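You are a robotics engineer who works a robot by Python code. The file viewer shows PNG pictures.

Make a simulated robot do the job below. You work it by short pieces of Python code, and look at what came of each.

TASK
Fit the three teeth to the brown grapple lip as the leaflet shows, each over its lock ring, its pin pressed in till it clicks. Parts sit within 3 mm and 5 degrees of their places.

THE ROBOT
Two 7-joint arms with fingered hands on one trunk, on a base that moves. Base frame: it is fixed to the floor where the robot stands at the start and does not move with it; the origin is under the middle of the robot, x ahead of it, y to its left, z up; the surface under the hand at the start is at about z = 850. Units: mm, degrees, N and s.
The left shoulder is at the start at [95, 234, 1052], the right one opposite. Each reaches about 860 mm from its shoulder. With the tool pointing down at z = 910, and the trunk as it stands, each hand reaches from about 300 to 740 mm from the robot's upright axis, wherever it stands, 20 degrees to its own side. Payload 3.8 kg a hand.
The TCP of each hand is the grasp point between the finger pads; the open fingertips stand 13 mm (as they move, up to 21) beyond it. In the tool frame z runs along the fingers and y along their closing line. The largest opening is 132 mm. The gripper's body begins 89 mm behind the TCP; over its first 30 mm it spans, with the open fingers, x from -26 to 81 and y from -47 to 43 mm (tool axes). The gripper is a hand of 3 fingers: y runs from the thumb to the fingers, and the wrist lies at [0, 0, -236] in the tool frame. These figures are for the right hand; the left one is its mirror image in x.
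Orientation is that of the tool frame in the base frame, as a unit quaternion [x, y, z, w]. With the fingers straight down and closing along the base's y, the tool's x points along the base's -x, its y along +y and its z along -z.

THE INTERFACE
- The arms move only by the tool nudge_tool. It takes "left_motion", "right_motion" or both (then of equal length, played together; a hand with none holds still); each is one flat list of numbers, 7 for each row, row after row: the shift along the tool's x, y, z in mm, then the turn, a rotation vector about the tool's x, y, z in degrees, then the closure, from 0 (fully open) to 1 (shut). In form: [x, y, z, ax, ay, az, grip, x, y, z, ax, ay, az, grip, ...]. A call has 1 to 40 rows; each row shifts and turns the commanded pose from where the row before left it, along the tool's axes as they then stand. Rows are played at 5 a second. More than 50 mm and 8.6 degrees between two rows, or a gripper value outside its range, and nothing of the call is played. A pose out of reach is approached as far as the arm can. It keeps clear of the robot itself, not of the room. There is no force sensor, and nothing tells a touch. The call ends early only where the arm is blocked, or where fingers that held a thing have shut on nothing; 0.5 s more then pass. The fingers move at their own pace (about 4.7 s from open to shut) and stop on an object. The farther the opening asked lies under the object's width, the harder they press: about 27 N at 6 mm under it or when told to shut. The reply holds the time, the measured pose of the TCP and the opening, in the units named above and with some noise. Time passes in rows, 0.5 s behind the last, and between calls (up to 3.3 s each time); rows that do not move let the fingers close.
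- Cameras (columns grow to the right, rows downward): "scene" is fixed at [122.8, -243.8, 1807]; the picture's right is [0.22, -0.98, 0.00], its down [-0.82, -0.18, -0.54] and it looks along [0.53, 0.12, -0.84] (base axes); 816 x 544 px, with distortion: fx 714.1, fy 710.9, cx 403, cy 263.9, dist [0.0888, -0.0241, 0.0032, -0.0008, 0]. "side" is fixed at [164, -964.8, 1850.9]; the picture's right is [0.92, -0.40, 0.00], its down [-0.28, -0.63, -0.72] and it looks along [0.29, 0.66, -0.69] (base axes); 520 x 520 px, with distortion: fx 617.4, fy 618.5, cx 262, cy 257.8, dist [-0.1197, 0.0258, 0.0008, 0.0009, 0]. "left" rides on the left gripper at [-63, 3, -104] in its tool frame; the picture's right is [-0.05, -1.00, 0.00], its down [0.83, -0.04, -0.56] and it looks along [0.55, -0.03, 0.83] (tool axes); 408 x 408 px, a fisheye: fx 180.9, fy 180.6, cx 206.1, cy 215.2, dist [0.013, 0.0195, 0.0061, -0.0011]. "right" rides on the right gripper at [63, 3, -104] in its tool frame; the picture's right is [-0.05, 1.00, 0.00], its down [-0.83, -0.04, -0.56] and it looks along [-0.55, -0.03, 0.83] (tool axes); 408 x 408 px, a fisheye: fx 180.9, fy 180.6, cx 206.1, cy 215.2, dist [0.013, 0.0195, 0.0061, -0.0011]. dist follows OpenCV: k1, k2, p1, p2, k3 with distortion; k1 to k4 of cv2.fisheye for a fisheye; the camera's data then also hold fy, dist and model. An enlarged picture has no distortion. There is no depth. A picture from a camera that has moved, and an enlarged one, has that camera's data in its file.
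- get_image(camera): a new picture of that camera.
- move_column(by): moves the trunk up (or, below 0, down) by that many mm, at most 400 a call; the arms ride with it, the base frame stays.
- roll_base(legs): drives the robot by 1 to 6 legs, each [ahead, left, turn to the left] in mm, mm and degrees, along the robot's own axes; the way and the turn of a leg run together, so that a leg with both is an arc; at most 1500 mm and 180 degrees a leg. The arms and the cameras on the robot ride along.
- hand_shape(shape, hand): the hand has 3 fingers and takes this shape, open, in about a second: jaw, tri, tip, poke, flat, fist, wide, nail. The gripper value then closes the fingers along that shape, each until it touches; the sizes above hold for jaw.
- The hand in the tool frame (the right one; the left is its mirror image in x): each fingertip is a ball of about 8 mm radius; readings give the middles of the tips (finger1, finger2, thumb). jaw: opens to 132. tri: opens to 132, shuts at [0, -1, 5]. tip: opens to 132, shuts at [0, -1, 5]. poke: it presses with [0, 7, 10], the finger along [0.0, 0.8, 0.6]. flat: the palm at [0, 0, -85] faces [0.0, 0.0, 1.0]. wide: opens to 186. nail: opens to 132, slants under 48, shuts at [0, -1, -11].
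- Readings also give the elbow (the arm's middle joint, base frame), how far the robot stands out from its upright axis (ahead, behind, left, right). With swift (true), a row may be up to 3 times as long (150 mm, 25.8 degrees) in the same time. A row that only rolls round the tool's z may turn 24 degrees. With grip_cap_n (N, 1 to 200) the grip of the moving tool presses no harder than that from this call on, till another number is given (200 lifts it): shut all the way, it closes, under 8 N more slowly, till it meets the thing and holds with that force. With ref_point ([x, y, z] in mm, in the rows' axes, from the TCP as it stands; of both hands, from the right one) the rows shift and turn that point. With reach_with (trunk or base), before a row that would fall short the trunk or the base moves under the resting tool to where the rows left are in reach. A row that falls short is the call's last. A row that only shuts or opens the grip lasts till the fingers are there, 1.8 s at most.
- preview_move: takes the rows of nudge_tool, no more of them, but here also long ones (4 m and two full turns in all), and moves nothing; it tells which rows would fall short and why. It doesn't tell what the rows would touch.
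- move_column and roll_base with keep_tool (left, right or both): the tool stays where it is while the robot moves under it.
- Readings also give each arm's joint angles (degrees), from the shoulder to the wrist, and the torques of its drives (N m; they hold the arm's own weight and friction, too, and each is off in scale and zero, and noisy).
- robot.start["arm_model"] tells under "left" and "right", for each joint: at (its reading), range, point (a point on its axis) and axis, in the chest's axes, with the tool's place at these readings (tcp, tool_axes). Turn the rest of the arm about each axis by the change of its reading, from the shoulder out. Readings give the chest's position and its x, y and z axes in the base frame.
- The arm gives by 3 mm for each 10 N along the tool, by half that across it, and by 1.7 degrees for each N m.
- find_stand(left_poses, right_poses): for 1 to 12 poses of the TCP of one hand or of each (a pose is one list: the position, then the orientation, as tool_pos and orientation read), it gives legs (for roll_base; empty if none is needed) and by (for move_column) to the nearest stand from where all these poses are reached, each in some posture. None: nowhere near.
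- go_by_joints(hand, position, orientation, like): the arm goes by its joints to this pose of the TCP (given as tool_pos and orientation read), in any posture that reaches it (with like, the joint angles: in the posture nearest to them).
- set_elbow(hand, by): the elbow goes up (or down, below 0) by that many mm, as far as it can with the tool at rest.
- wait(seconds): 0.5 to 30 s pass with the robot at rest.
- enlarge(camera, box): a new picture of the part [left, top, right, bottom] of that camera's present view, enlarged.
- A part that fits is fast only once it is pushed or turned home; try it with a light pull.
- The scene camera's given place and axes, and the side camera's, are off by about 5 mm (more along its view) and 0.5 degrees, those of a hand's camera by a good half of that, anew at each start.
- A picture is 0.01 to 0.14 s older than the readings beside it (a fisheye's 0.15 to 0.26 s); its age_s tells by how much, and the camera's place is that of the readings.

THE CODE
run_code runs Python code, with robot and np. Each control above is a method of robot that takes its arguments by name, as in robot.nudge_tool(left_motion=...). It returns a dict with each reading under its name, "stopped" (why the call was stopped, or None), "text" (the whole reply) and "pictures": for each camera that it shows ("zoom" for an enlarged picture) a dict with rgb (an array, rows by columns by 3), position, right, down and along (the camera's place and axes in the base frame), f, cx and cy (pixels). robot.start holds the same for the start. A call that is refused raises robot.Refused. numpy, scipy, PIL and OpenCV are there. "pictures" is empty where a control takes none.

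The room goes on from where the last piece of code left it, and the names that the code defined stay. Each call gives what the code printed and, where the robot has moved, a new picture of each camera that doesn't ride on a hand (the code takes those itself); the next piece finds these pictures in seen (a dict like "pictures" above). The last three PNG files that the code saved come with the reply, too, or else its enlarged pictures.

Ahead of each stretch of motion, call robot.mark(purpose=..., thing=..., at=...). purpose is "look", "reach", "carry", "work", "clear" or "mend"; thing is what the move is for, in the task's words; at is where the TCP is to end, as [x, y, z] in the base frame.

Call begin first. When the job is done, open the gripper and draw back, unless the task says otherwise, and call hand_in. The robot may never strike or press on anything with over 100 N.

Request:
begin()

```text
The code runs in /workdir/runs/start0.
t: 0.0
left_tool_pos: [442.0, 149.5, 1031.6]
left_orientation: [0.0, 1.0, 0.0, 0.0]
left_finger_gap: 132.0
left_shape: jaw
left_fingertips: [[-12.0, 73.8, 4.7], [12.7, 73.9, 4.4], [-0.4, -75.3, 3.6]]
left_joint angles: [122.6, 64.4, -50.4, 106.8, -67.6, 114.7, -12.2]
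left_joint torques: [13.11, 3.69, 4.54, -1.37, -0.07, -0.08, -0.03]
left_elbow: [359.2, 400.8, 1135.6]
right_tool_pos: [415.0, -144.9, 1045.7]
right_orientation: [0.002, 1.0, 0.0, 0.0]
right_finger_gap: 131.8
right_shape: jaw
right_fingertips: [[11.5, 73.9, 5.1], [-12.1, 74.2, 4.9], [0.1, -75.3, 3.4]]
right_joint angles: [124.4, 64.6, -48.9, 110.1, 116.4, -115.2, -7.2]
right_joint torques: [12.91, 3.53, 4.66, -0.7, 0.04, 0.09, 0.0]
right_elbow: [354.4, -401.5, 1143.4]
trunk travel left (down, up): [-345.0, 137.0]
robot x, y, heading: [1.0, -1.0, 0.1]
stands out: [529.0, 280.0, 475.0, 474.0]
chest position: [48.7, -0.3, 1044.4]
chest axes: [[0.8703, 0.0, -0.4924], [0.0, 1.0, 0.0], [0.4924, 0.0, 0.8703]]
at 0 s; pictures: scene, side
```

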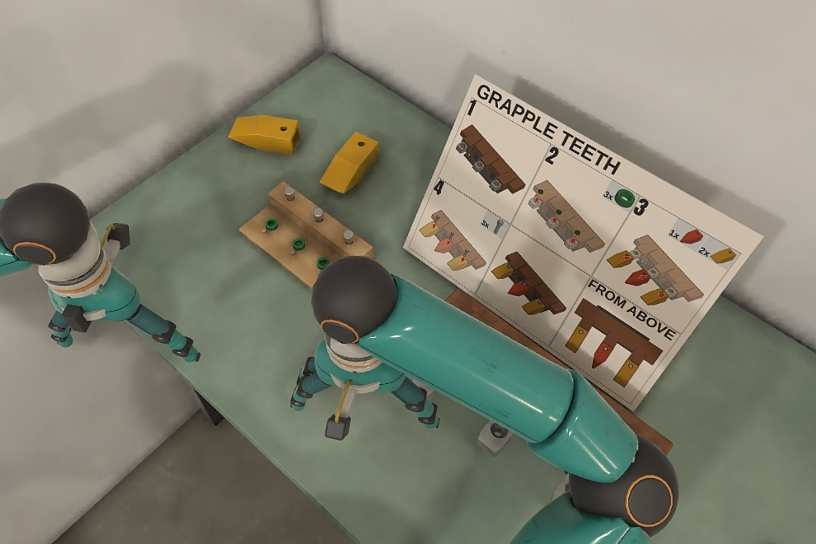

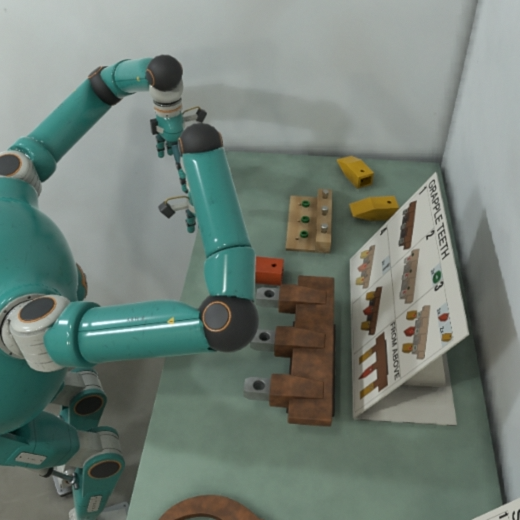

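```python
import PIL.Image as I, cv2
print(robot.start.keys())
print(robot.start["arm_model"])
def save(p,name):
    I.fromarray(p['rgb']).save(name)
r=robot.enlarge(camera="scene",box=[400,70,770,420]); print(r['text']); z=r['pictures']['zoom']; print({k:v for k,v in z.items() if k!='rgb'}, z['rgb'].shape); save(z,'a.png')
r=robot.enlarge(camera="scene",box=[210,90,410,290]); save(r['pictures']['zoom'],'b.png')
r=robot.enlarge(camera="side",box=[210,250,390,430]); save(r['pictures']['zoom'],'c.png')
```

```text
dict_keys(['stopped', 'text', 't', 'left_tool_pos', 'left_orientation', 'left_finger_gap', 'left_shape', 'left_fingertips', 'left_joint angles', 'left_joint torques', 'left_elbow', 'right_tool_pos', 'right_orientation', 'right_finger_gap', 'right_shape', 'right_fingertips', 'right_joint angles', 'right_joint torques', 'right_elbow', 'trunk travel left (down, up)', 'robot x, y, heading', 'stands out', 'chest position', 'chest axes', 'pictures', 'arm_model'])
{'left': {'at': [122.59, 64.44, -50.37, 106.77, -67.57, 114.69, -12.22], 'range': [[-66.0, 170.0], [-23.0, 147.0], [-147.0, 147.0], [2.0, 144.0], [-164.0, 164.0], [-115.0, 115.0], [-172.0, 172.0]], 'point': [[20.0, 173.9, 0.0], [37.2, 233.6, 30.0], [92.5, 291.0, 84.8], [225.5, 402.8, 231.8], [239.3, 328.7, 297.1], [231.6, 149.1, 389.9], [258.7, 149.1, 342.0]], 'axis': [[0.0, -0.9553, -0.2955], [-0.5386, -0.249, 0.8049], [-0.5719, -0.5935, -0.5663], [0.8095, -0.2964, -0.5069], [0.0377, 0.8877, -0.4589], [0.8505, 0.2126, 0.4811], [-0.4925, 0.0003, 0.8703]], 'slides': [False, False, False, False, False, False, False], 'tcp': [348.0, 149.0, 184.2], 'tool_axes': [[-0.8703, -0.0008, -0.4925], [-0.0006, 1.0, -0.0007], [0.4925, -0.0003, -0.8703]]}, 'right': {'at': [124.37, 64.62, -48.88, 110.05, 116.41, -115.17, -7.17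], 'range': [[-66.0, 170.0], [-23.0, 147.0], [-147.0, 147.0], [2.0, 144.0], [-164.0, 164.0], [-115.0, 115.0], [-172.0, 172.0]], 'point': [[20.0, -173.9, 0.0], [36.8, -233.5, 30.5], [90.8, -290.6, 86.8], [219.4, -402.1, 238.0], [225.3, -325.5, 301.6], [203.0, -143.9, 388.1], [230.1, -143.8, 340.2]], 'axis': [[0.0, -0.9553, 0.2955], [0.5646, -0.2439, -0.7885], [0.5583, -0.5908, 0.5825], [-0.8251, -0.3221, 0.4642], [-0.1101, 0.8975, 0.4271], [0.8633, -0.1266, 0.4886], [0.4926, 0.0007, -0.8703]], 'slides': [False, False, False, False, False, False, False], 'tcp': [319.5, -143.7, 182.4], 'tool_axes': [[-0.8703, 0.0018, -0.4926], [0.0012, 1.0, 0.0015], [0.4926, 0.0007, -0.8703]]}}
1.55 times; it has an f, cx and cy of its own
{'position': array([ 122.8, -243.8, 1807. ]), 'right': array([ 0.2156, -0.9765,  0.    ]), 'down': array([-0.8216, -0.1814, -0.5405]), 'along': array([ 0.5278,  0.1165, -0.8413]), 'f': 1106.0, 'cx': 163.9, 'cy': 300.5, 'age_s': 0.024} (542, 816, 3)
at 0 s; pictures: a.png, b.png, c.png
```

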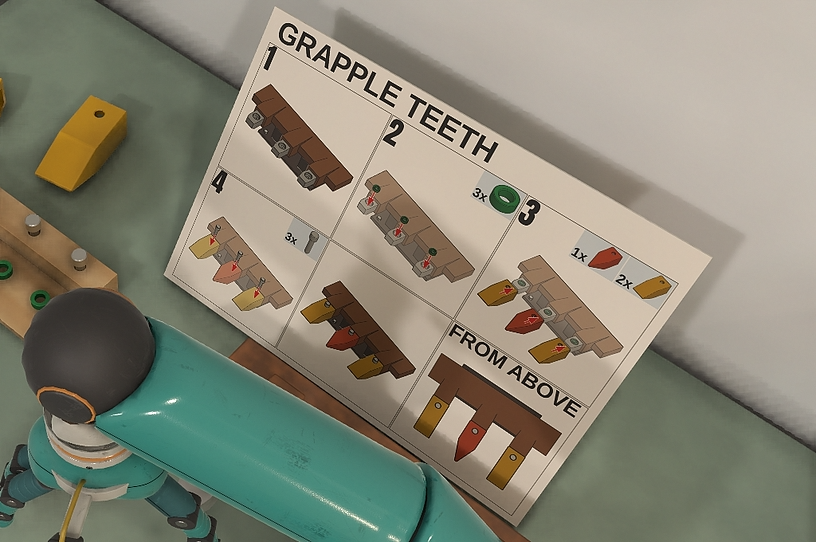

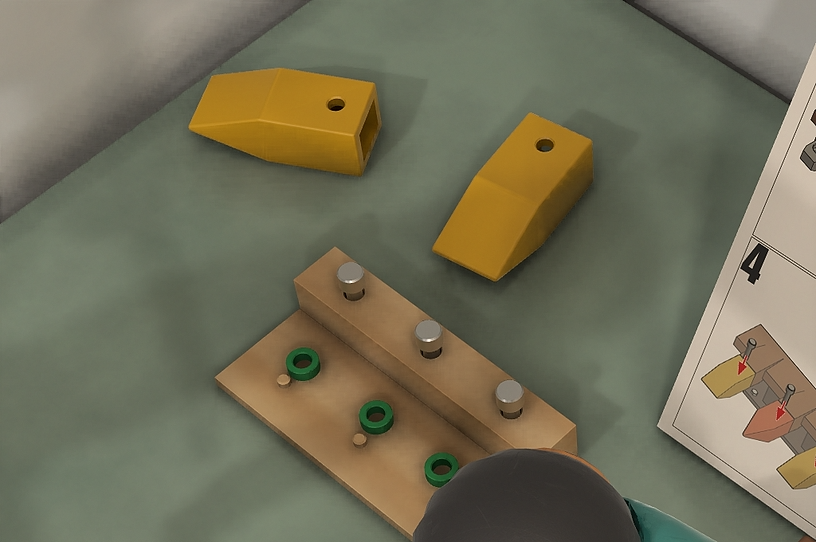

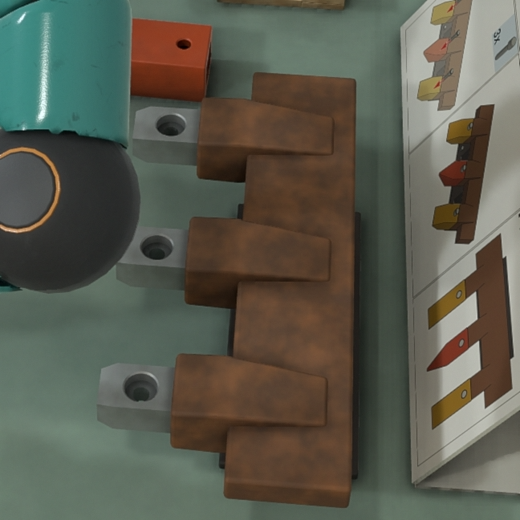

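```python
def zoom(cam,box,name=None):
    r=robot.enlarge(camera=cam,box=box); z=r['pictures']['zoom']
    if name: save(z,name)
    return z
zoom("scene",[515,150,650,270],'a.png')
zoom("scene",[590,195,750,320],'b.png')
zoom("scene",[405,180,525,290],'c.png')
```

```text
at 0 s; pictures: a.png, b.png, c.png
```

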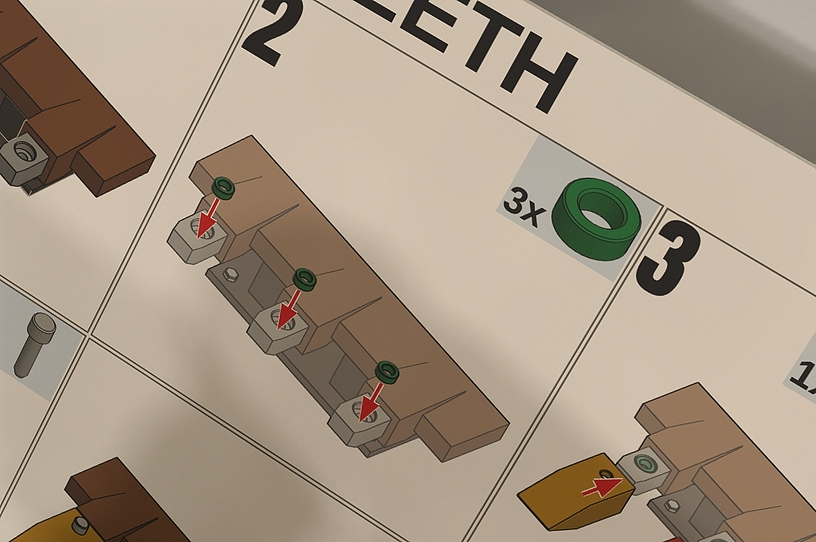

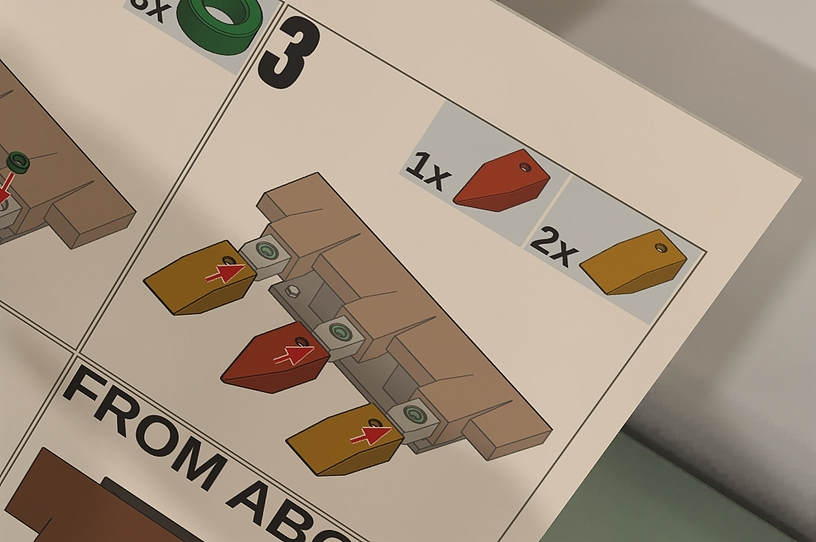

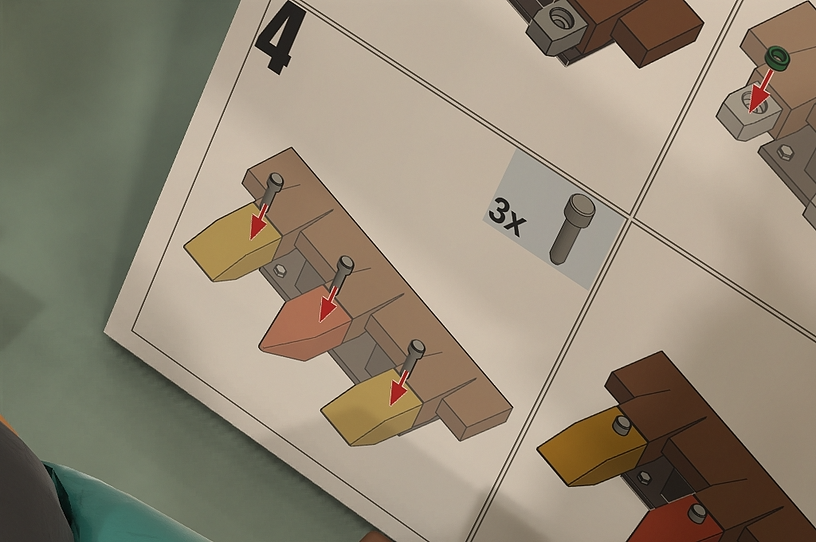

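```python
zoom("scene",[440,110,545,205],'a.png')
zoom("scene",[475,235,585,330],'b.png')
zoom("scene",[550,285,680,400],'c.png')
```

```text
at 0 s; pictures: a.png, b.png, c.png
```

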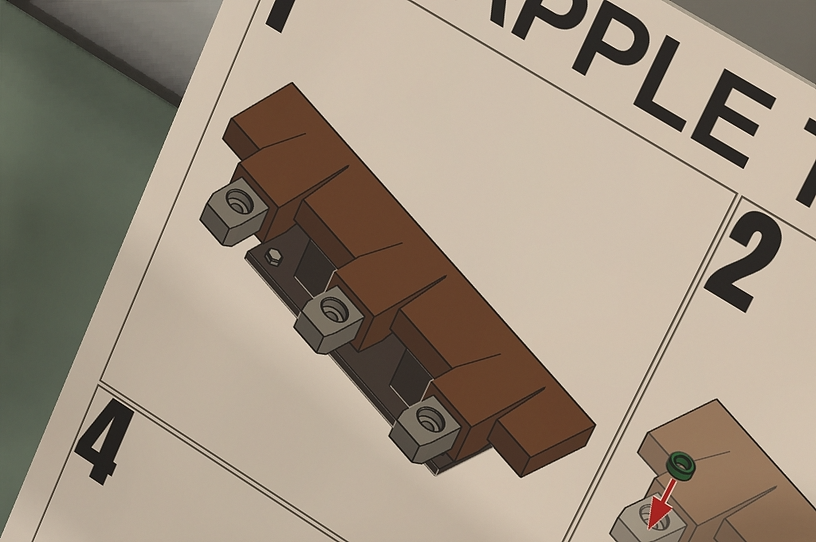

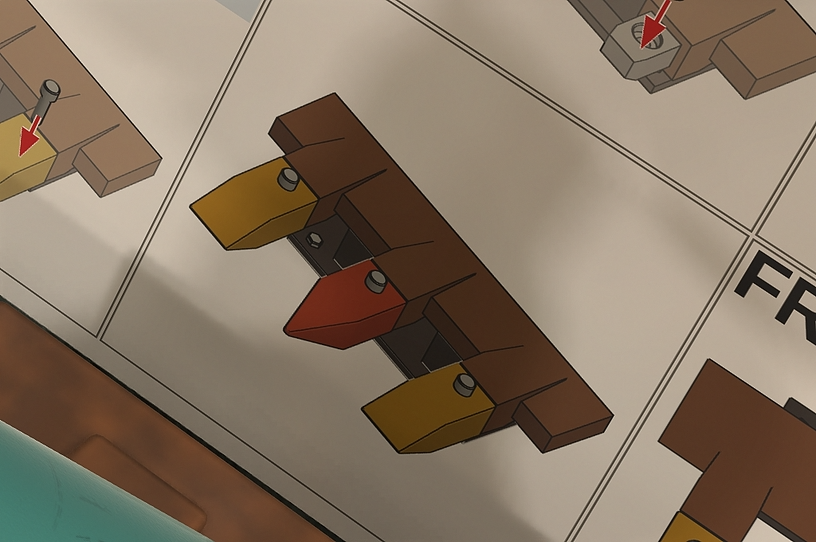

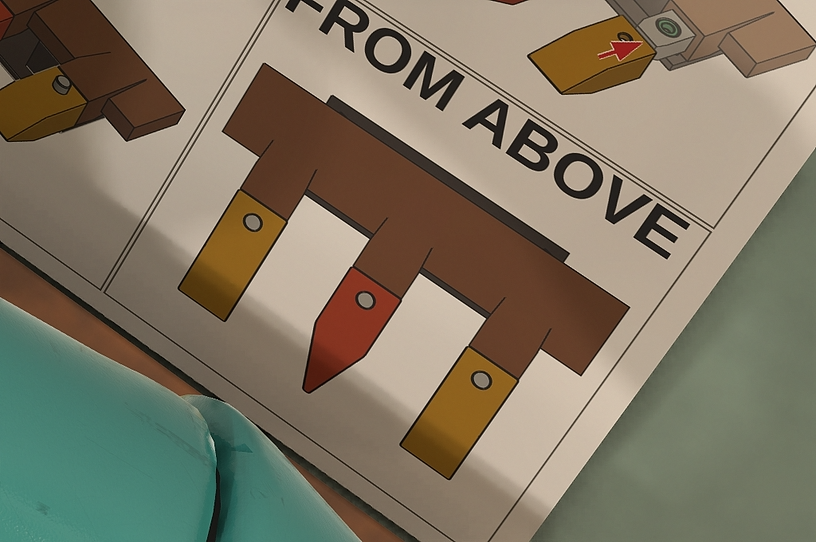

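```python
def img(cam):
    r=robot.get_image(camera=cam); return r['pictures'][cam]
L0=img('left'); R0=img('right')
print({k:v for k,v in R0.items() if k!='rgb'})
print({k:v for k,v in seen['scene'].items() if k!='rgb'} if 'seen' in globals() and seen else None)
I.fromarray(np.hstack([cv2.resize(L0['rgb'],None,fx=2,fy=2,interpolation=cv2.INTER_CUBIC),cv2.resize(R0['rgb'],None,fx=2,fy=2,interpolation=cv2.INTER_CUBIC)])).save('a.png')
zoom("side",[270,175,360,265],'b.png')
zoom("side",[320,140,410,230],'c.png')
```

```text
{'position': array([ 352.4, -140.6, 1148.6]), 'right': array([5.340e-02, 9.986e-01, 9.000e-04]), 'down': array([ 0.8305, -0.045 ,  0.5552]), 'along': array([ 0.5544, -0.029 , -0.8318]), 'f': 180.9, 'cx': 206.1, 'cy': 215.2, 'fy': 180.6, 'dist': array([ 0.013 ,  0.0195,  0.0061, -0.0011]), 'model': 'fisheye', 'age_s': 0.255}
{'position': array([ 122.8, -243.8, 1807. ]), 'right': array([ 0.2156, -0.9765,  0.    ]), 'down': array([-0.8216, -0.1814, -0.5405]), 'along': array([ 0.5278,  0.1165, -0.8413]), 'f': 714.1, 'cx': 403.0, 'cy': 263.9, 'fy': 710.9, 'dist': array([ 0.0888, -0.0241,  0.0032, -0.0008,  0.    ]), 'model': 'radial', 'age_s': 0.024}
at 0 s; pictures: a.png, b.png, c.png
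```

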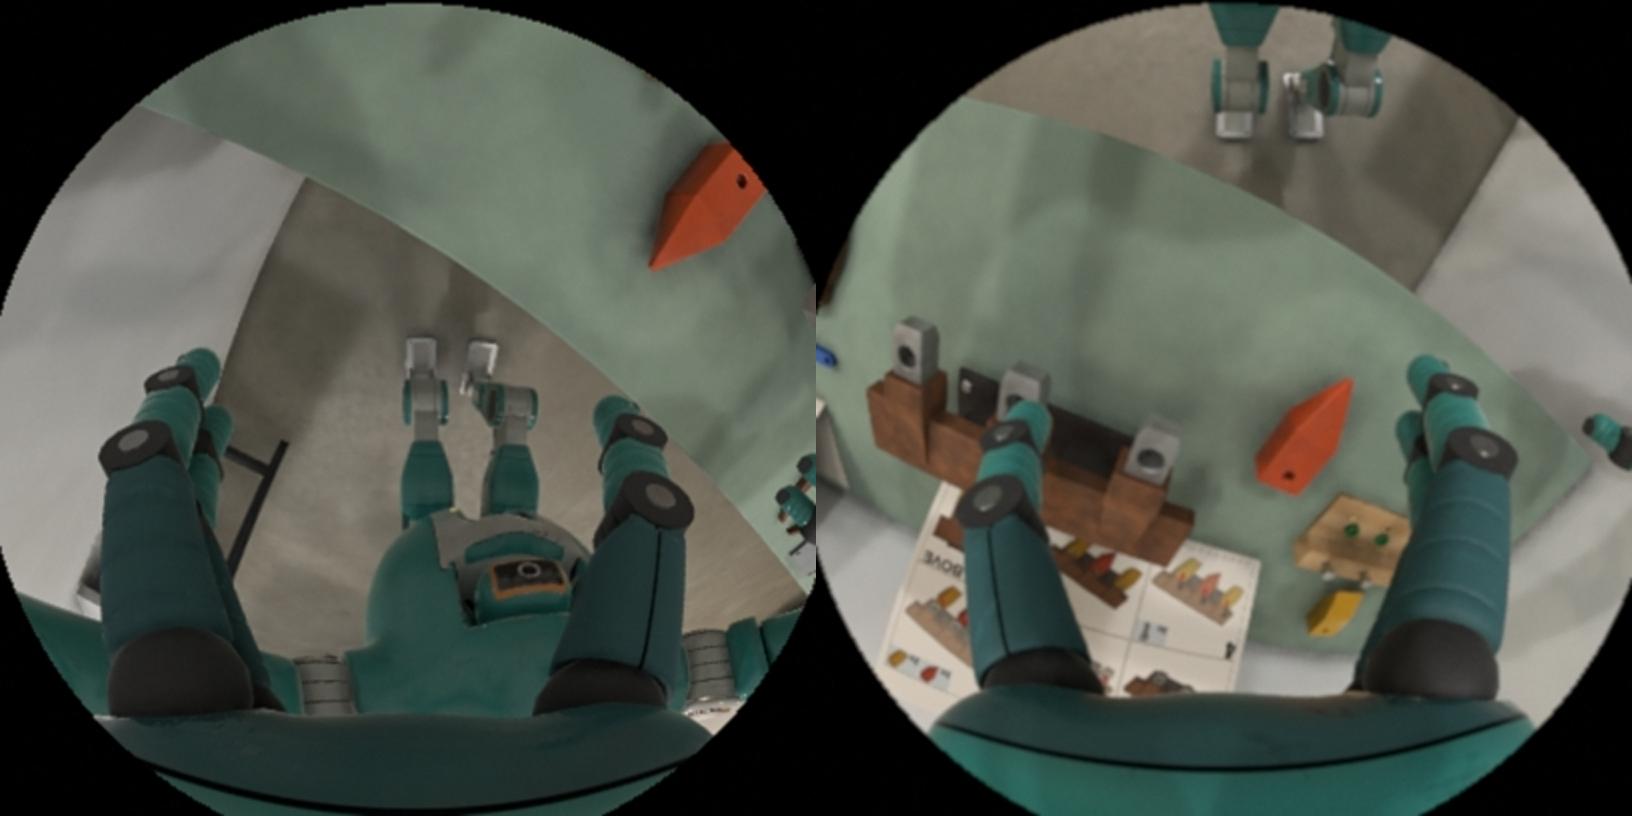

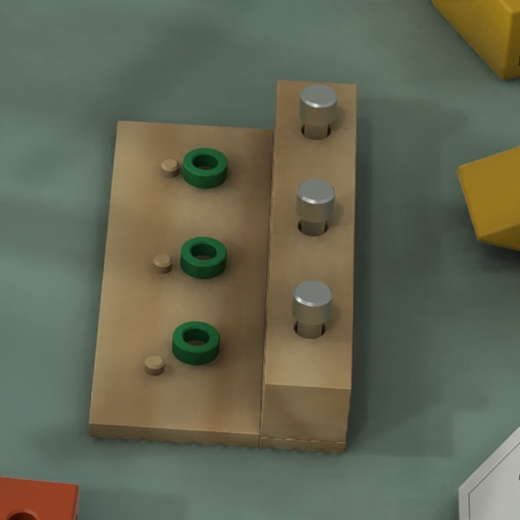

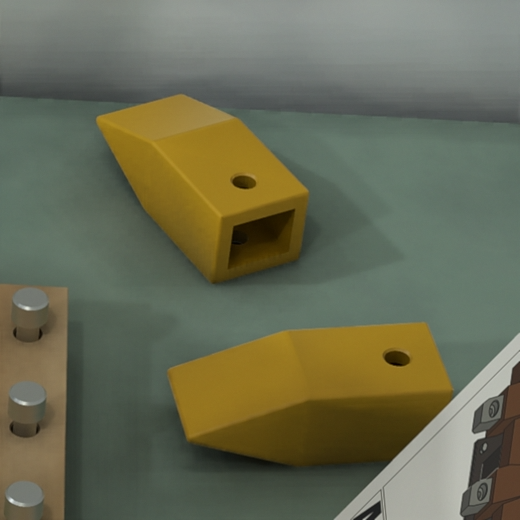

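```python
from scipy.spatial.transform import Rotation as Rot
from scipy.optimize import least_squares
np.set_printoptions(precision=2,suppress=True,linewidth=160)
def camR(p):
    R=np.array([p['right'],p['down'],p['along']],float)
    u,s,vt=np.linalg.svd(R); return u@vt
def ray(p,uv):
    u,v=uv; fy=p.get('fy',p['f'])
    K=np.array([[p['f'],0,p['cx']],[0,fy,p['cy']],[0,0,1.]])
    pt=np.array([[[u,v]]],float)
    m=p.get('model')
    if m=='fisheye': x=cv2.fisheye.undistortPoints(pt,K,np.array(p['dist'],float))[0,0]
    elif m=='radial': x=cv2.undistortPoints(pt,K,np.array(p['dist'],float))[0,0]
    else: x=np.array([(u-p['cx'])/p['f'],(v-p['cy'])/fy])
    d=camR(p).T@np.array([x[0],x[1],1.]); return np.array(p['position'],float),d/np.linalg.norm(d)
def proj(p,X):
    X=np.atleast_2d(np.array(X,float)); c=(X-p['position'])@camR(p).T
    fy=p.get('fy',p['f']); K=np.array([[p['f'],0,p['cx']],[0,fy,p['cy']],[0,0,1.]]); m=p.get('model')
    if m=='fisheye':
        r=np.hypot(c[:,0],c[:,1]); th=np.arctan2(r,c[:,2]); k=p['dist']
        td=th*(1+k[0]*th**2+k[1]*th**4+k[2]*th**6+k[3]*th**8)
        return np.c_[p['f']*td*c[:,0]/r+p['cx'],fy*td*c[:,1]/r+p['cy']]
    if m=='radial': return cv2.projectPoints(c,np.zeros(3),np.zeros(3),K,np.array(p['dist'],float))[0][:,0]
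    return np.c_[p['f']*c[:,0]/c[:,2]+p['cx'],fy*c[:,1]/c[:,2]+p['cy']]
def onz(p,uv,z):
    o,d=ray(p,uv); return o+d*(z-o[2])/d[2]
def tri(*obs):
    A=np.zeros((3,3));b=np.zeros(3);rs=[]
    for p,uv in obs:
        o,d=ray(p,uv);M=np.eye(3)-np.outer(d,d);A+=M;b+=M@o;rs.append((o,M))
    X=np.linalg.solve(A,b); return X,[round(float(np.linalg.norm(M@(X-o))),2) for o,M in rs]
Zs_rack=zoom("scene",[235,175,371,266],'a.png')
Zd_rack=zoom("side",[267,180,354,267]); I.fromarray(cv2.resize(Zd_rack['rgb'],None,fx=2,fy=2,interpolation=cv2.INTER_CUBIC)).save('b.png')
Zr_rack=zoom("right",[230,235,310,315]); I.fromarray(cv2.resize(Zr_rack['rgb'],None,fx=2,fy=2,interpolation=cv2.INTER_CUBIC)).save('c.png')
for z in (Zs_rack,Zd_rack,Zr_rack): print({k:v for k,v in z.items() if k!='rgb'},z['rgb'].shape)
```

```text
{'position': array([ 122.8, -243.8, 1807. ]), 'right': array([ 0.22, -0.98,  0.  ]), 'down': array([-0.82, -0.18, -0.54]), 'along': array([ 0.53,  0.12, -0.84]), 'f': 4231.9, 'cx': 997.7, 'cy': 529.1, 'age_s': 0.024} (542, 816, 3)
{'position': array([ 164. , -964.8, 1850.9]), 'right': array([ 0.92, -0.4 ,  0.  ]), 'down': array([-0.28, -0.63, -0.72]), 'along': array([ 0.29,  0.66, -0.69]), 'f': 3675.1, 'cx': -30.0, 'cy': 464.8, 'age_s': 0.052} (520, 520, 3)
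{'position': array([ 352.4, -140.6, 1148.6]), 'right': array([0.05, 1.  , 0.  ]), 'down': array([ 0.83, -0.04,  0.56]), 'along': array([ 0.55, -0.03, -0.83]), 'f': 697.4, 'cx': -93.2, 'cy': -75.9, 'age_s': 0.255} (408, 408, 3)
at 0 s; pictures: a.png, b.png, c.png
```

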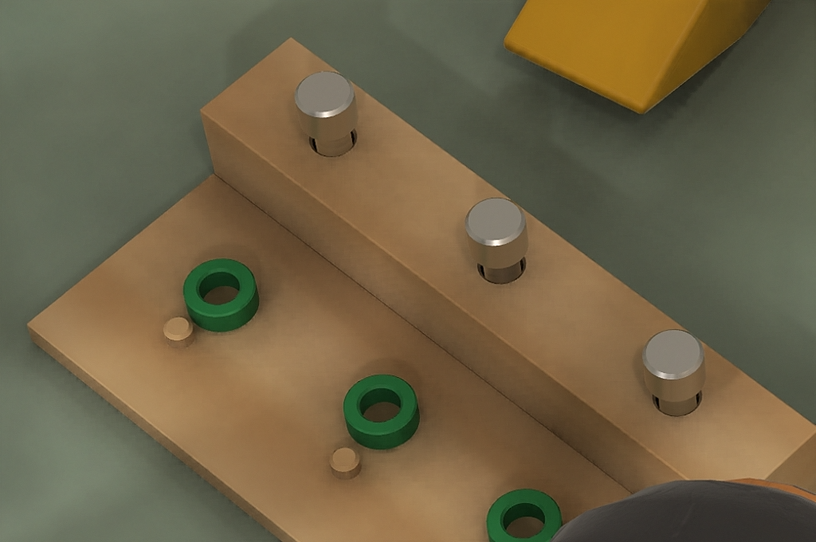

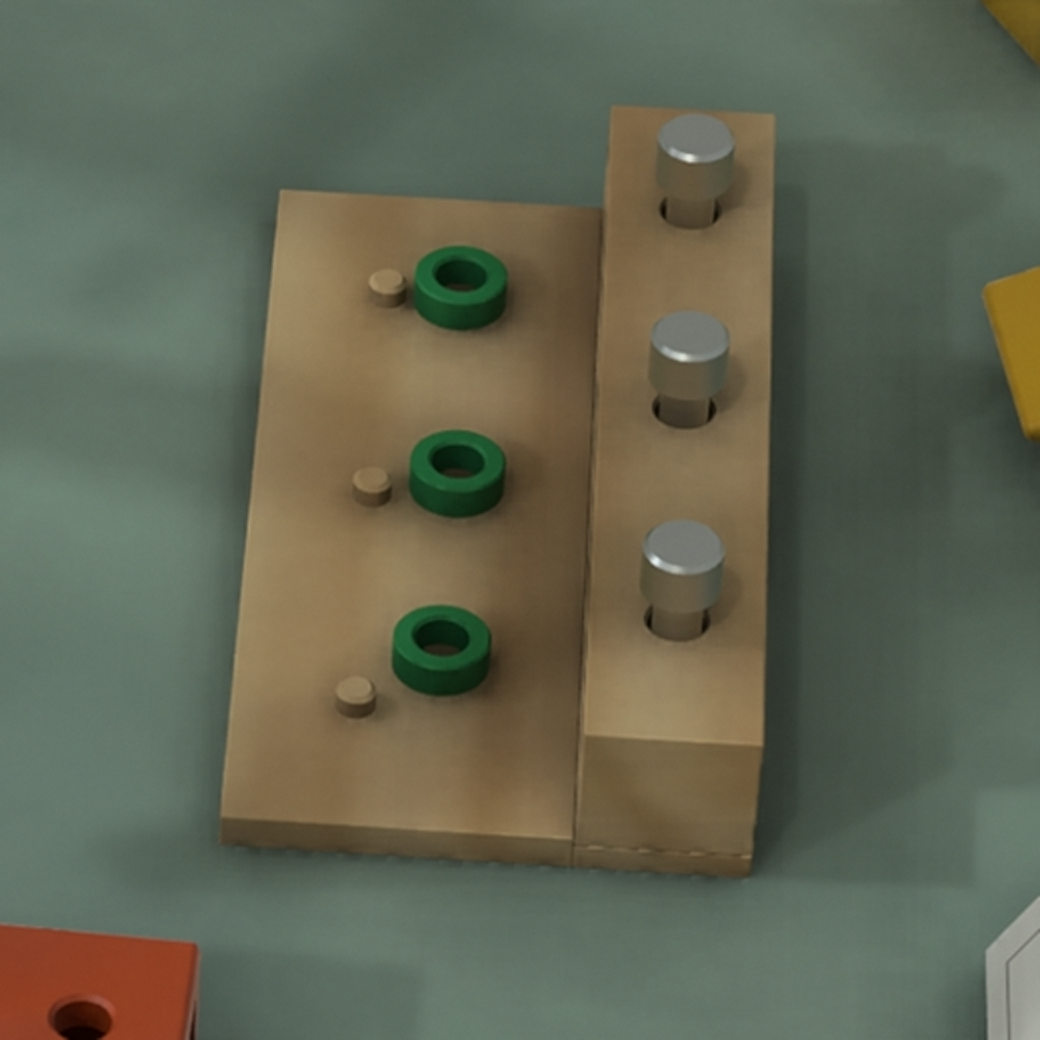

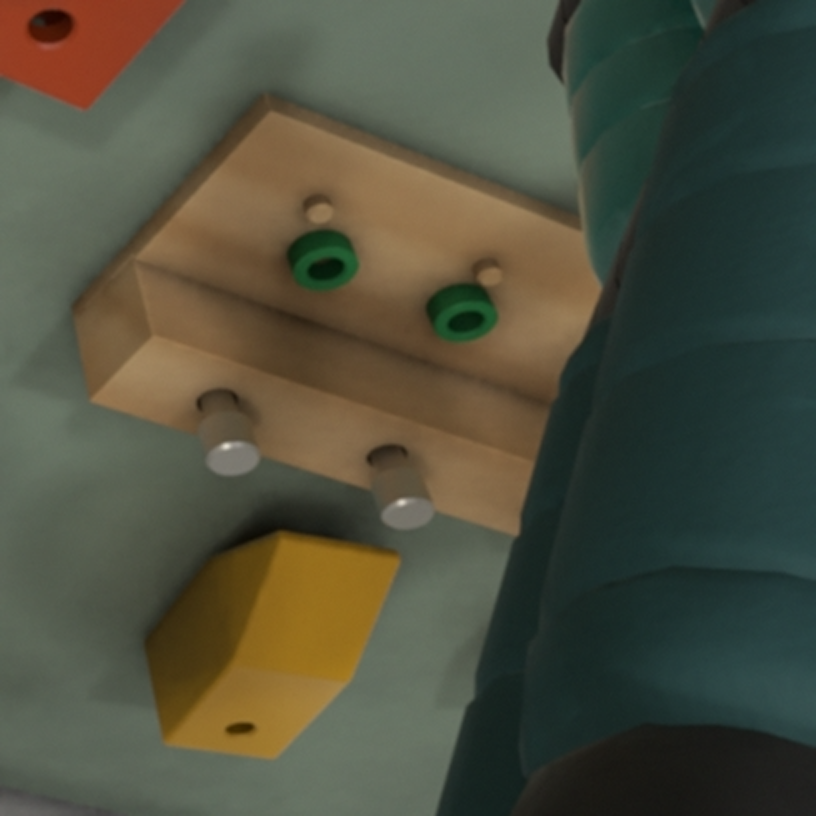

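```python
h=lambda u,v:((u+0.5)/2-0.5,(v+0.5)/2-0.5)
P={'pinA':[(Zs_rack,(325,93)),(Zd_rack,h(696,138))],
'pinB':[(Zs_rack,(496,220)),(Zd_rack,h(690,336)),(Zr_rack,h(407,513))],
'pinC':[(Zs_rack,(674,353)),(Zd_rack,h(684,546)),(Zr_rack,h(233,458))],
'ringA':[(Zs_rack,(219.5,287)),(Zd_rack,h(461,275))],
'ringB':[(Zs_rack,(380.5,404)),(Zd_rack,h(457,460)),(Zr_rack,h(465,319))],
'ringC':[(Zs_rack,(524,519)),(Zd_rack,h(441,635)),(Zr_rack,h(326,266))],
'pegA':[(Zs_rack,(177,328)),(Zd_rack,h(388,281))],
'pegB':[(Zs_rack,(344,459)),(Zd_rack,h(372,480)),(Zr_rack,h(490,277))],
'c1':[(Zs_rack,(292,38)),(Zd_rack,h(775,114))],
'c2':[(Zs_rack,(201,111)),(Zd_rack,h(611,106))],
'c3':[(Zs_rack,(27,325)),(Zd_rack,h(280,190))],
'c4':[(Zd_rack,h(585,736)),(Zr_rack,h(155,336))],
'c5':[(Zd_rack,h(763,745)),(Zr_rack,h(92,401))],
'c6':[(Zd_rack,h(222,817)),(Zr_rack,h(270,110))],
'c6b':[(Zd_rack,h(222,843)),(Zr_rack,h(265,94))],
}
for k,v in P.items():
    print(k,tri(*v), tri(*v[:2]) if len(v)>2 else '')
def z2(cam,box,name,s=2):
    z=zoom(cam,box); I.fromarray(cv2.resize(z['rgb'],None,fx=s,fy=s,interpolation=cv2.INTER_CUBIC)).save(name); return z
Zd_lip1=z2("side",[232,270,319,357],'a.png')
Zd_lip2=z2("side",[232,330,319,417],'b.png')
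Zs_lip=zoom("scene",[420,385,556,476],'c.png')
```

```text
pinA (array([793.88,  91.68, 903.37]), [4.9, 4.9]) 
pinB (array([756.61,  23.58, 912.92]), [9.13, 4.64, 8.26]) (array([761.94,  33.93, 903.9 ]), [4.86, 4.86])
pinC (array([724.46, -33.09, 913.81]), [8.69, 4.91, 7.14]) (array([730.  , -23.72, 904.48]), [4.99, 4.99])
ringA (array([752.28, 114.57, 863.2 ]), [5.23, 5.23]) 
ringB (array([719.47,  49.07, 872.82]), [9.44, 4.87, 8.69]) (array([723.71,  59.37, 864.15]), [5.23, 5.23])
ringC (array([691.28,   1.24, 874.12]), [9.11, 5.03, 7.89]) (array([695.87,  10.99, 865.03]), [5.24, 5.24])
pegA (array([739.16, 123.1 , 859.39]), [5.4, 5.4]) 
pegB (array([702.71,  54.18, 869.8 ]), [9.88, 4.48, 8.74]) (array([707.03,  65.05, 860.  ]), [5.27, 5.27])
c1 (array([826.04, 114.17, 883.45]), [5.41, 5.41]) 
c2 (array([795.3 , 130.81, 883.59]), [5.21, 5.21]) 
c3 (array([734.02, 165.65, 855.02]), [5.42, 5.42]) 
c4 (array([693.48, -60.  , 898.26]), [3.06, 3.06]) 
c5 (array([723.62, -75.9 , 897.92]), [3.27, 3.27]) 
c6 (array([631.52, -28.84, 873.43]), [3.21, 3.21]) 
c6b (array([631.94, -28.48, 866.43]), [2.91, 2.91])
at 0 s; pictures: a.png, b.png, c.png
```

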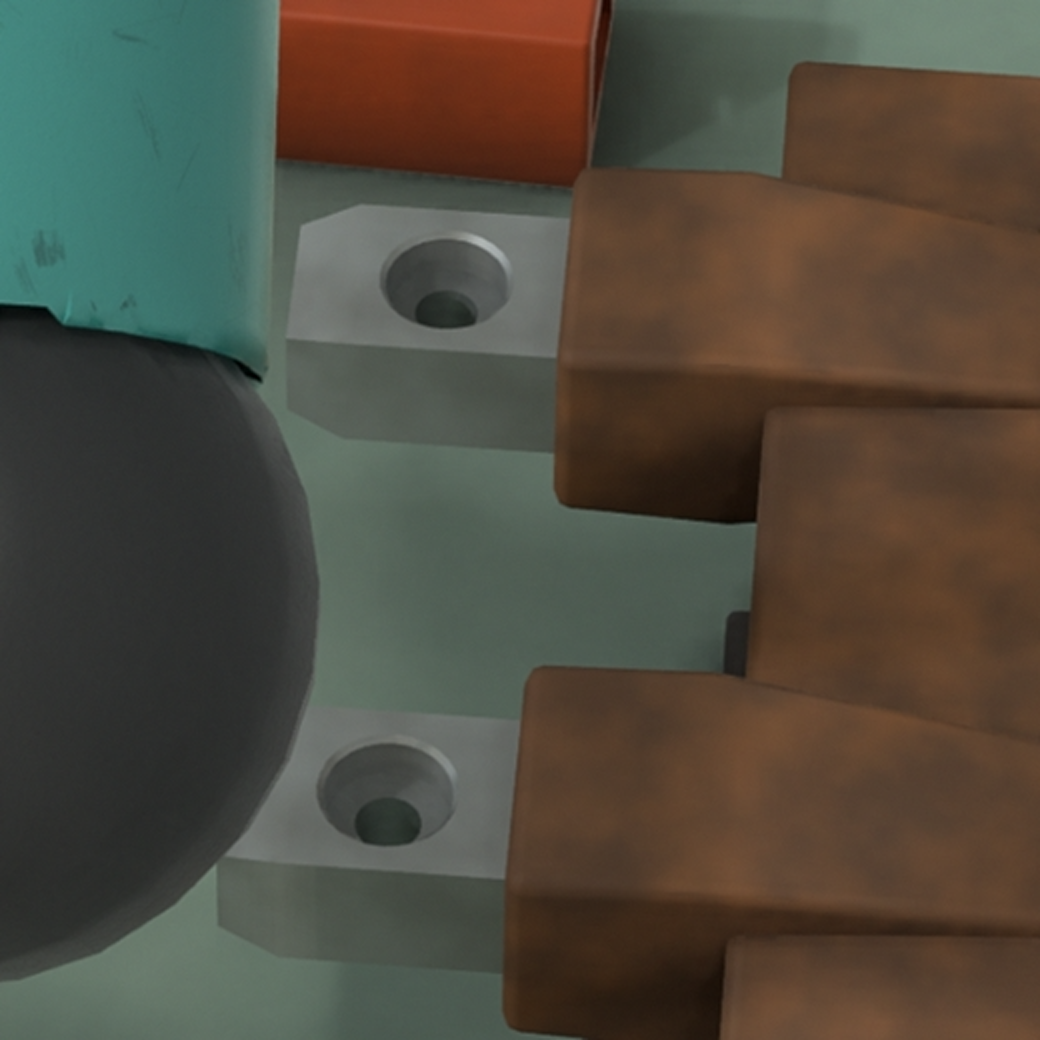

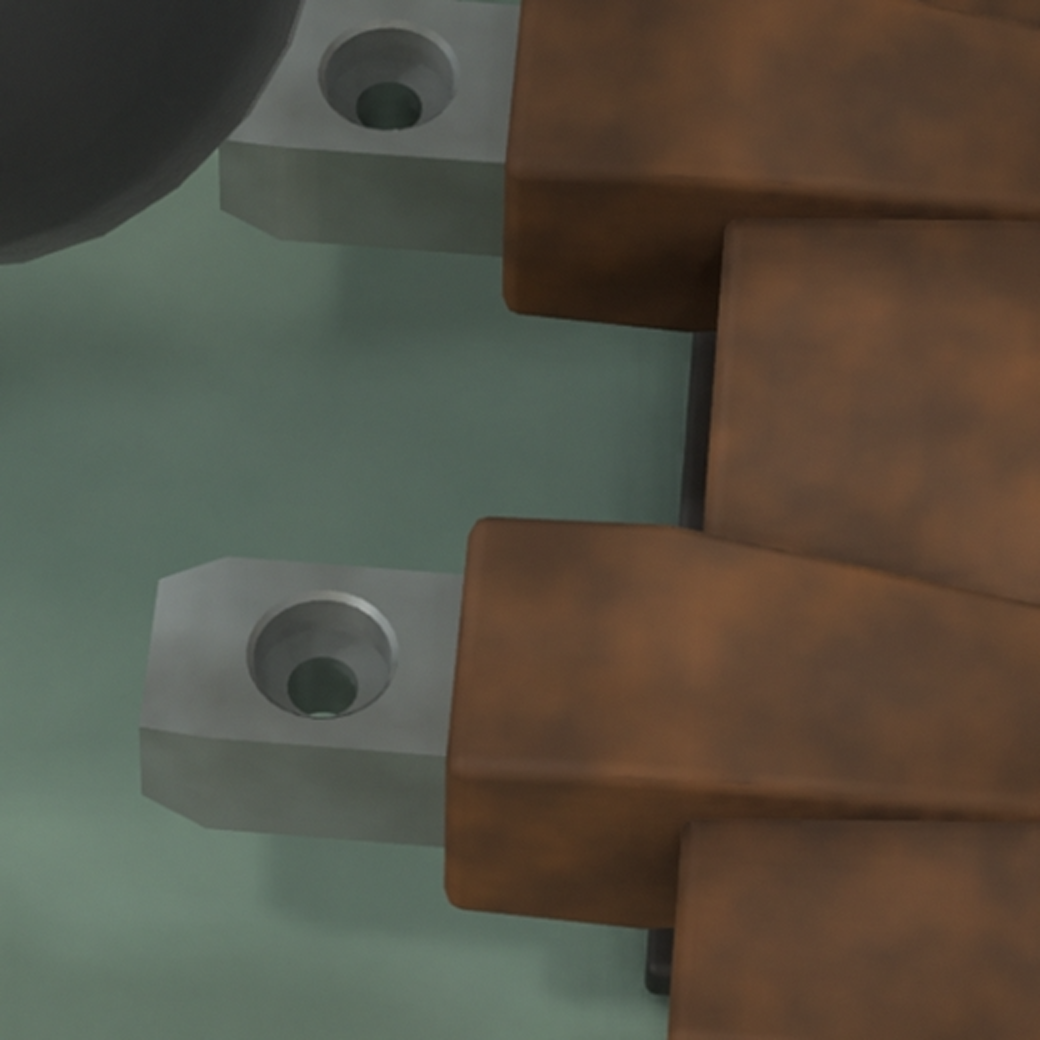

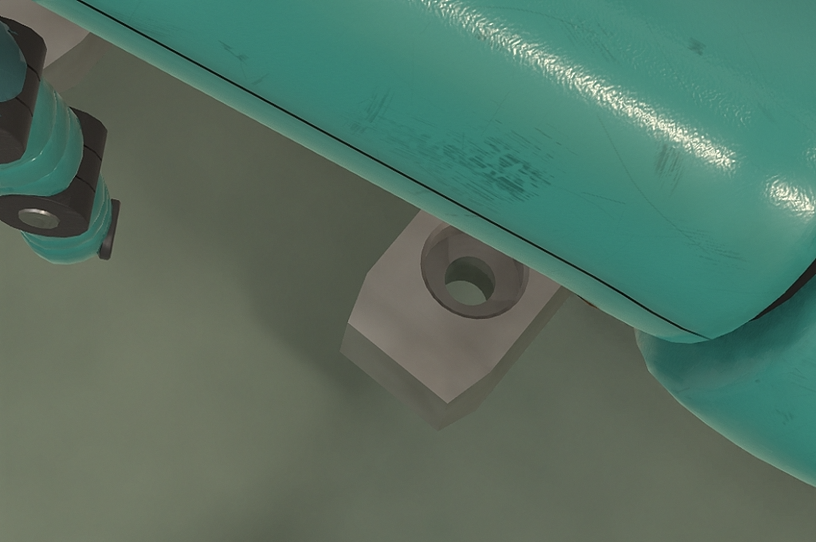

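```python
S0=robot.start['pictures']['scene']; D0=robot.start['pictures']['side']
print('table corner far-left',tri((S0,(329,53)),(D0,(442,162))))
for uv in [(215,408),(355,540),(160,355),(95,218),(200,138),(329,53),(815,352),(440,120)]:
    X=onz(S0,uv,850); print(uv,X)
print('leaflet', tri((S0,(476,74)),(D0,(435,172))), tri((S0,(762,237)),(D0,(469,334))), tri((S0,(403,248)),(D0,(349,258))), tri((S0,(635,411)),(D0,(353,418))))
Zr_n1=z2("right",[140,195,200,255],'a.png')
Zr_n3=z2("right",[25,150,85,210],'b.png')
Zr_red=z2("right",[210,182,280,252],'c.png')
```

```text
table corner far-left (array([1195.83,  142.17,  843.52]), [10.92, 10.92])
(215, 408) [432.45  93.24 850.  ]
(355, 540) [ 305.17 -141.74  850.  ]
(160, 355) [492.84 199.96 850.  ]
(95, 218) [702.9  399.93 850.  ]
(200, 138) [907.07 299.28 850.  ]
(329, 53) [1172.54  135.78  850.  ]
(815, 352) [ 704.46 -723.6   850.  ]
(440, 120) [1044.28 -109.61  850.  ]
leaflet (array([ 887.04, -178.69, 1117.7 ]), [3.42, 3.42]) (array([ 690.66, -547.38, 1113.89]), [4.75, 4.75]) (array([ 753.47, -105.34,  861.07]), [6.4, 6.4]) (array([ 555.35, -476.57,  859.91]), [4.57, 4.57])
at 0 s; pictures: a.png, b.png, c.png
```

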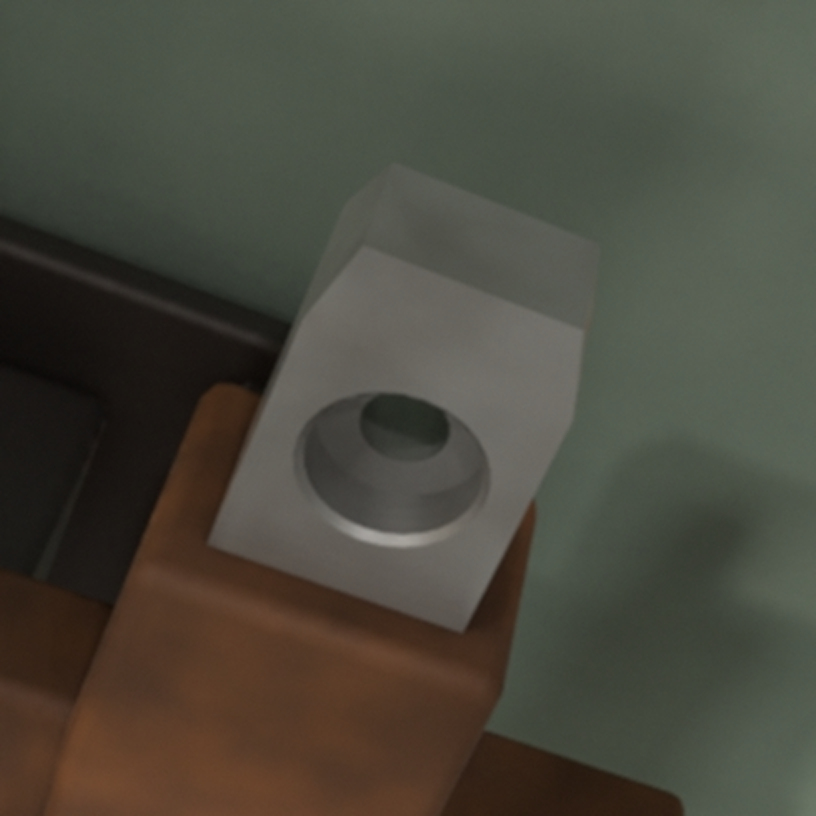

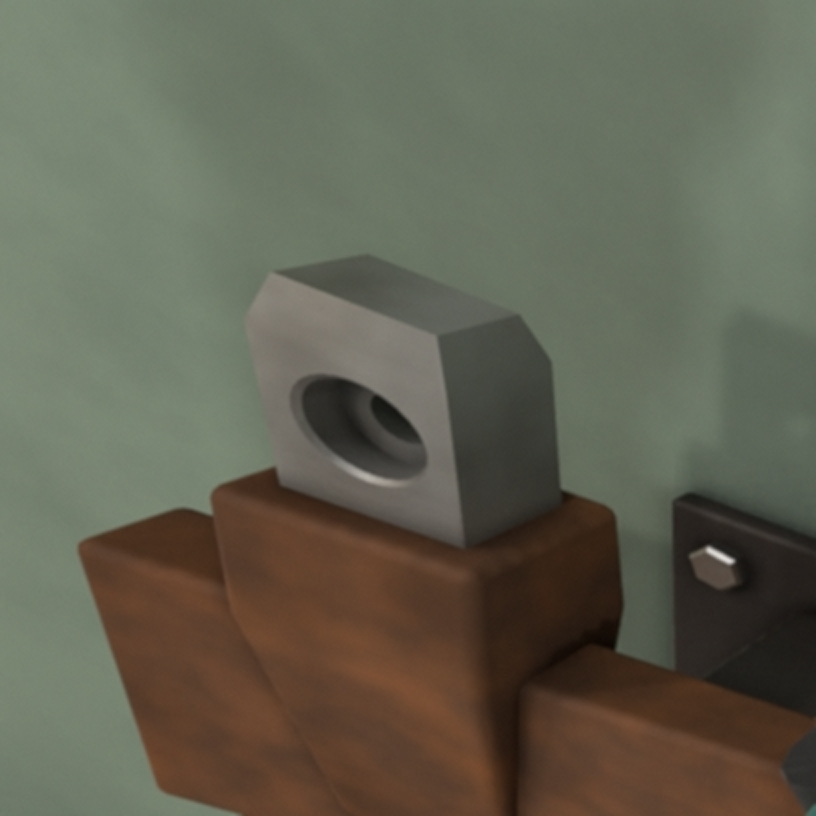

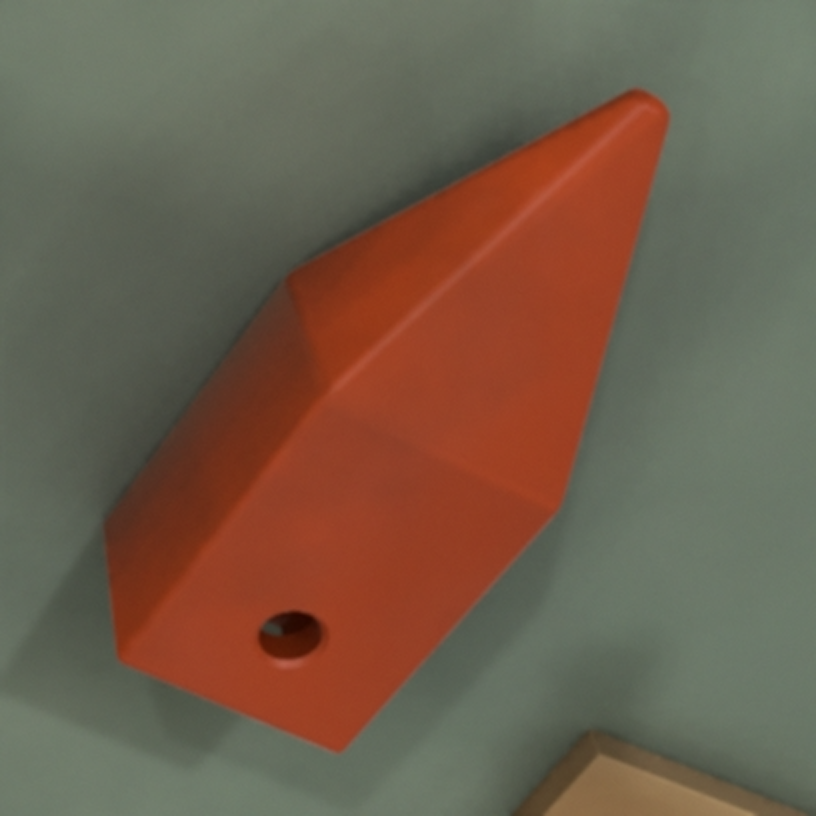

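```python
Zs_y=zoom("scene",[222,95,392,208]); I.fromarray(cv2.resize(Zs_y['rgb'],None,fx=2,fy=2,interpolation=cv2.INTER_CUBIC)).save('a.png')
Zd_y=z2("side",[325,145,412,232],'b.png')
Zl_red=z2("left",[315,65,390,140],'c.png')
```

```text
at 0 s; pictures: a.png, b.png, c.png
```

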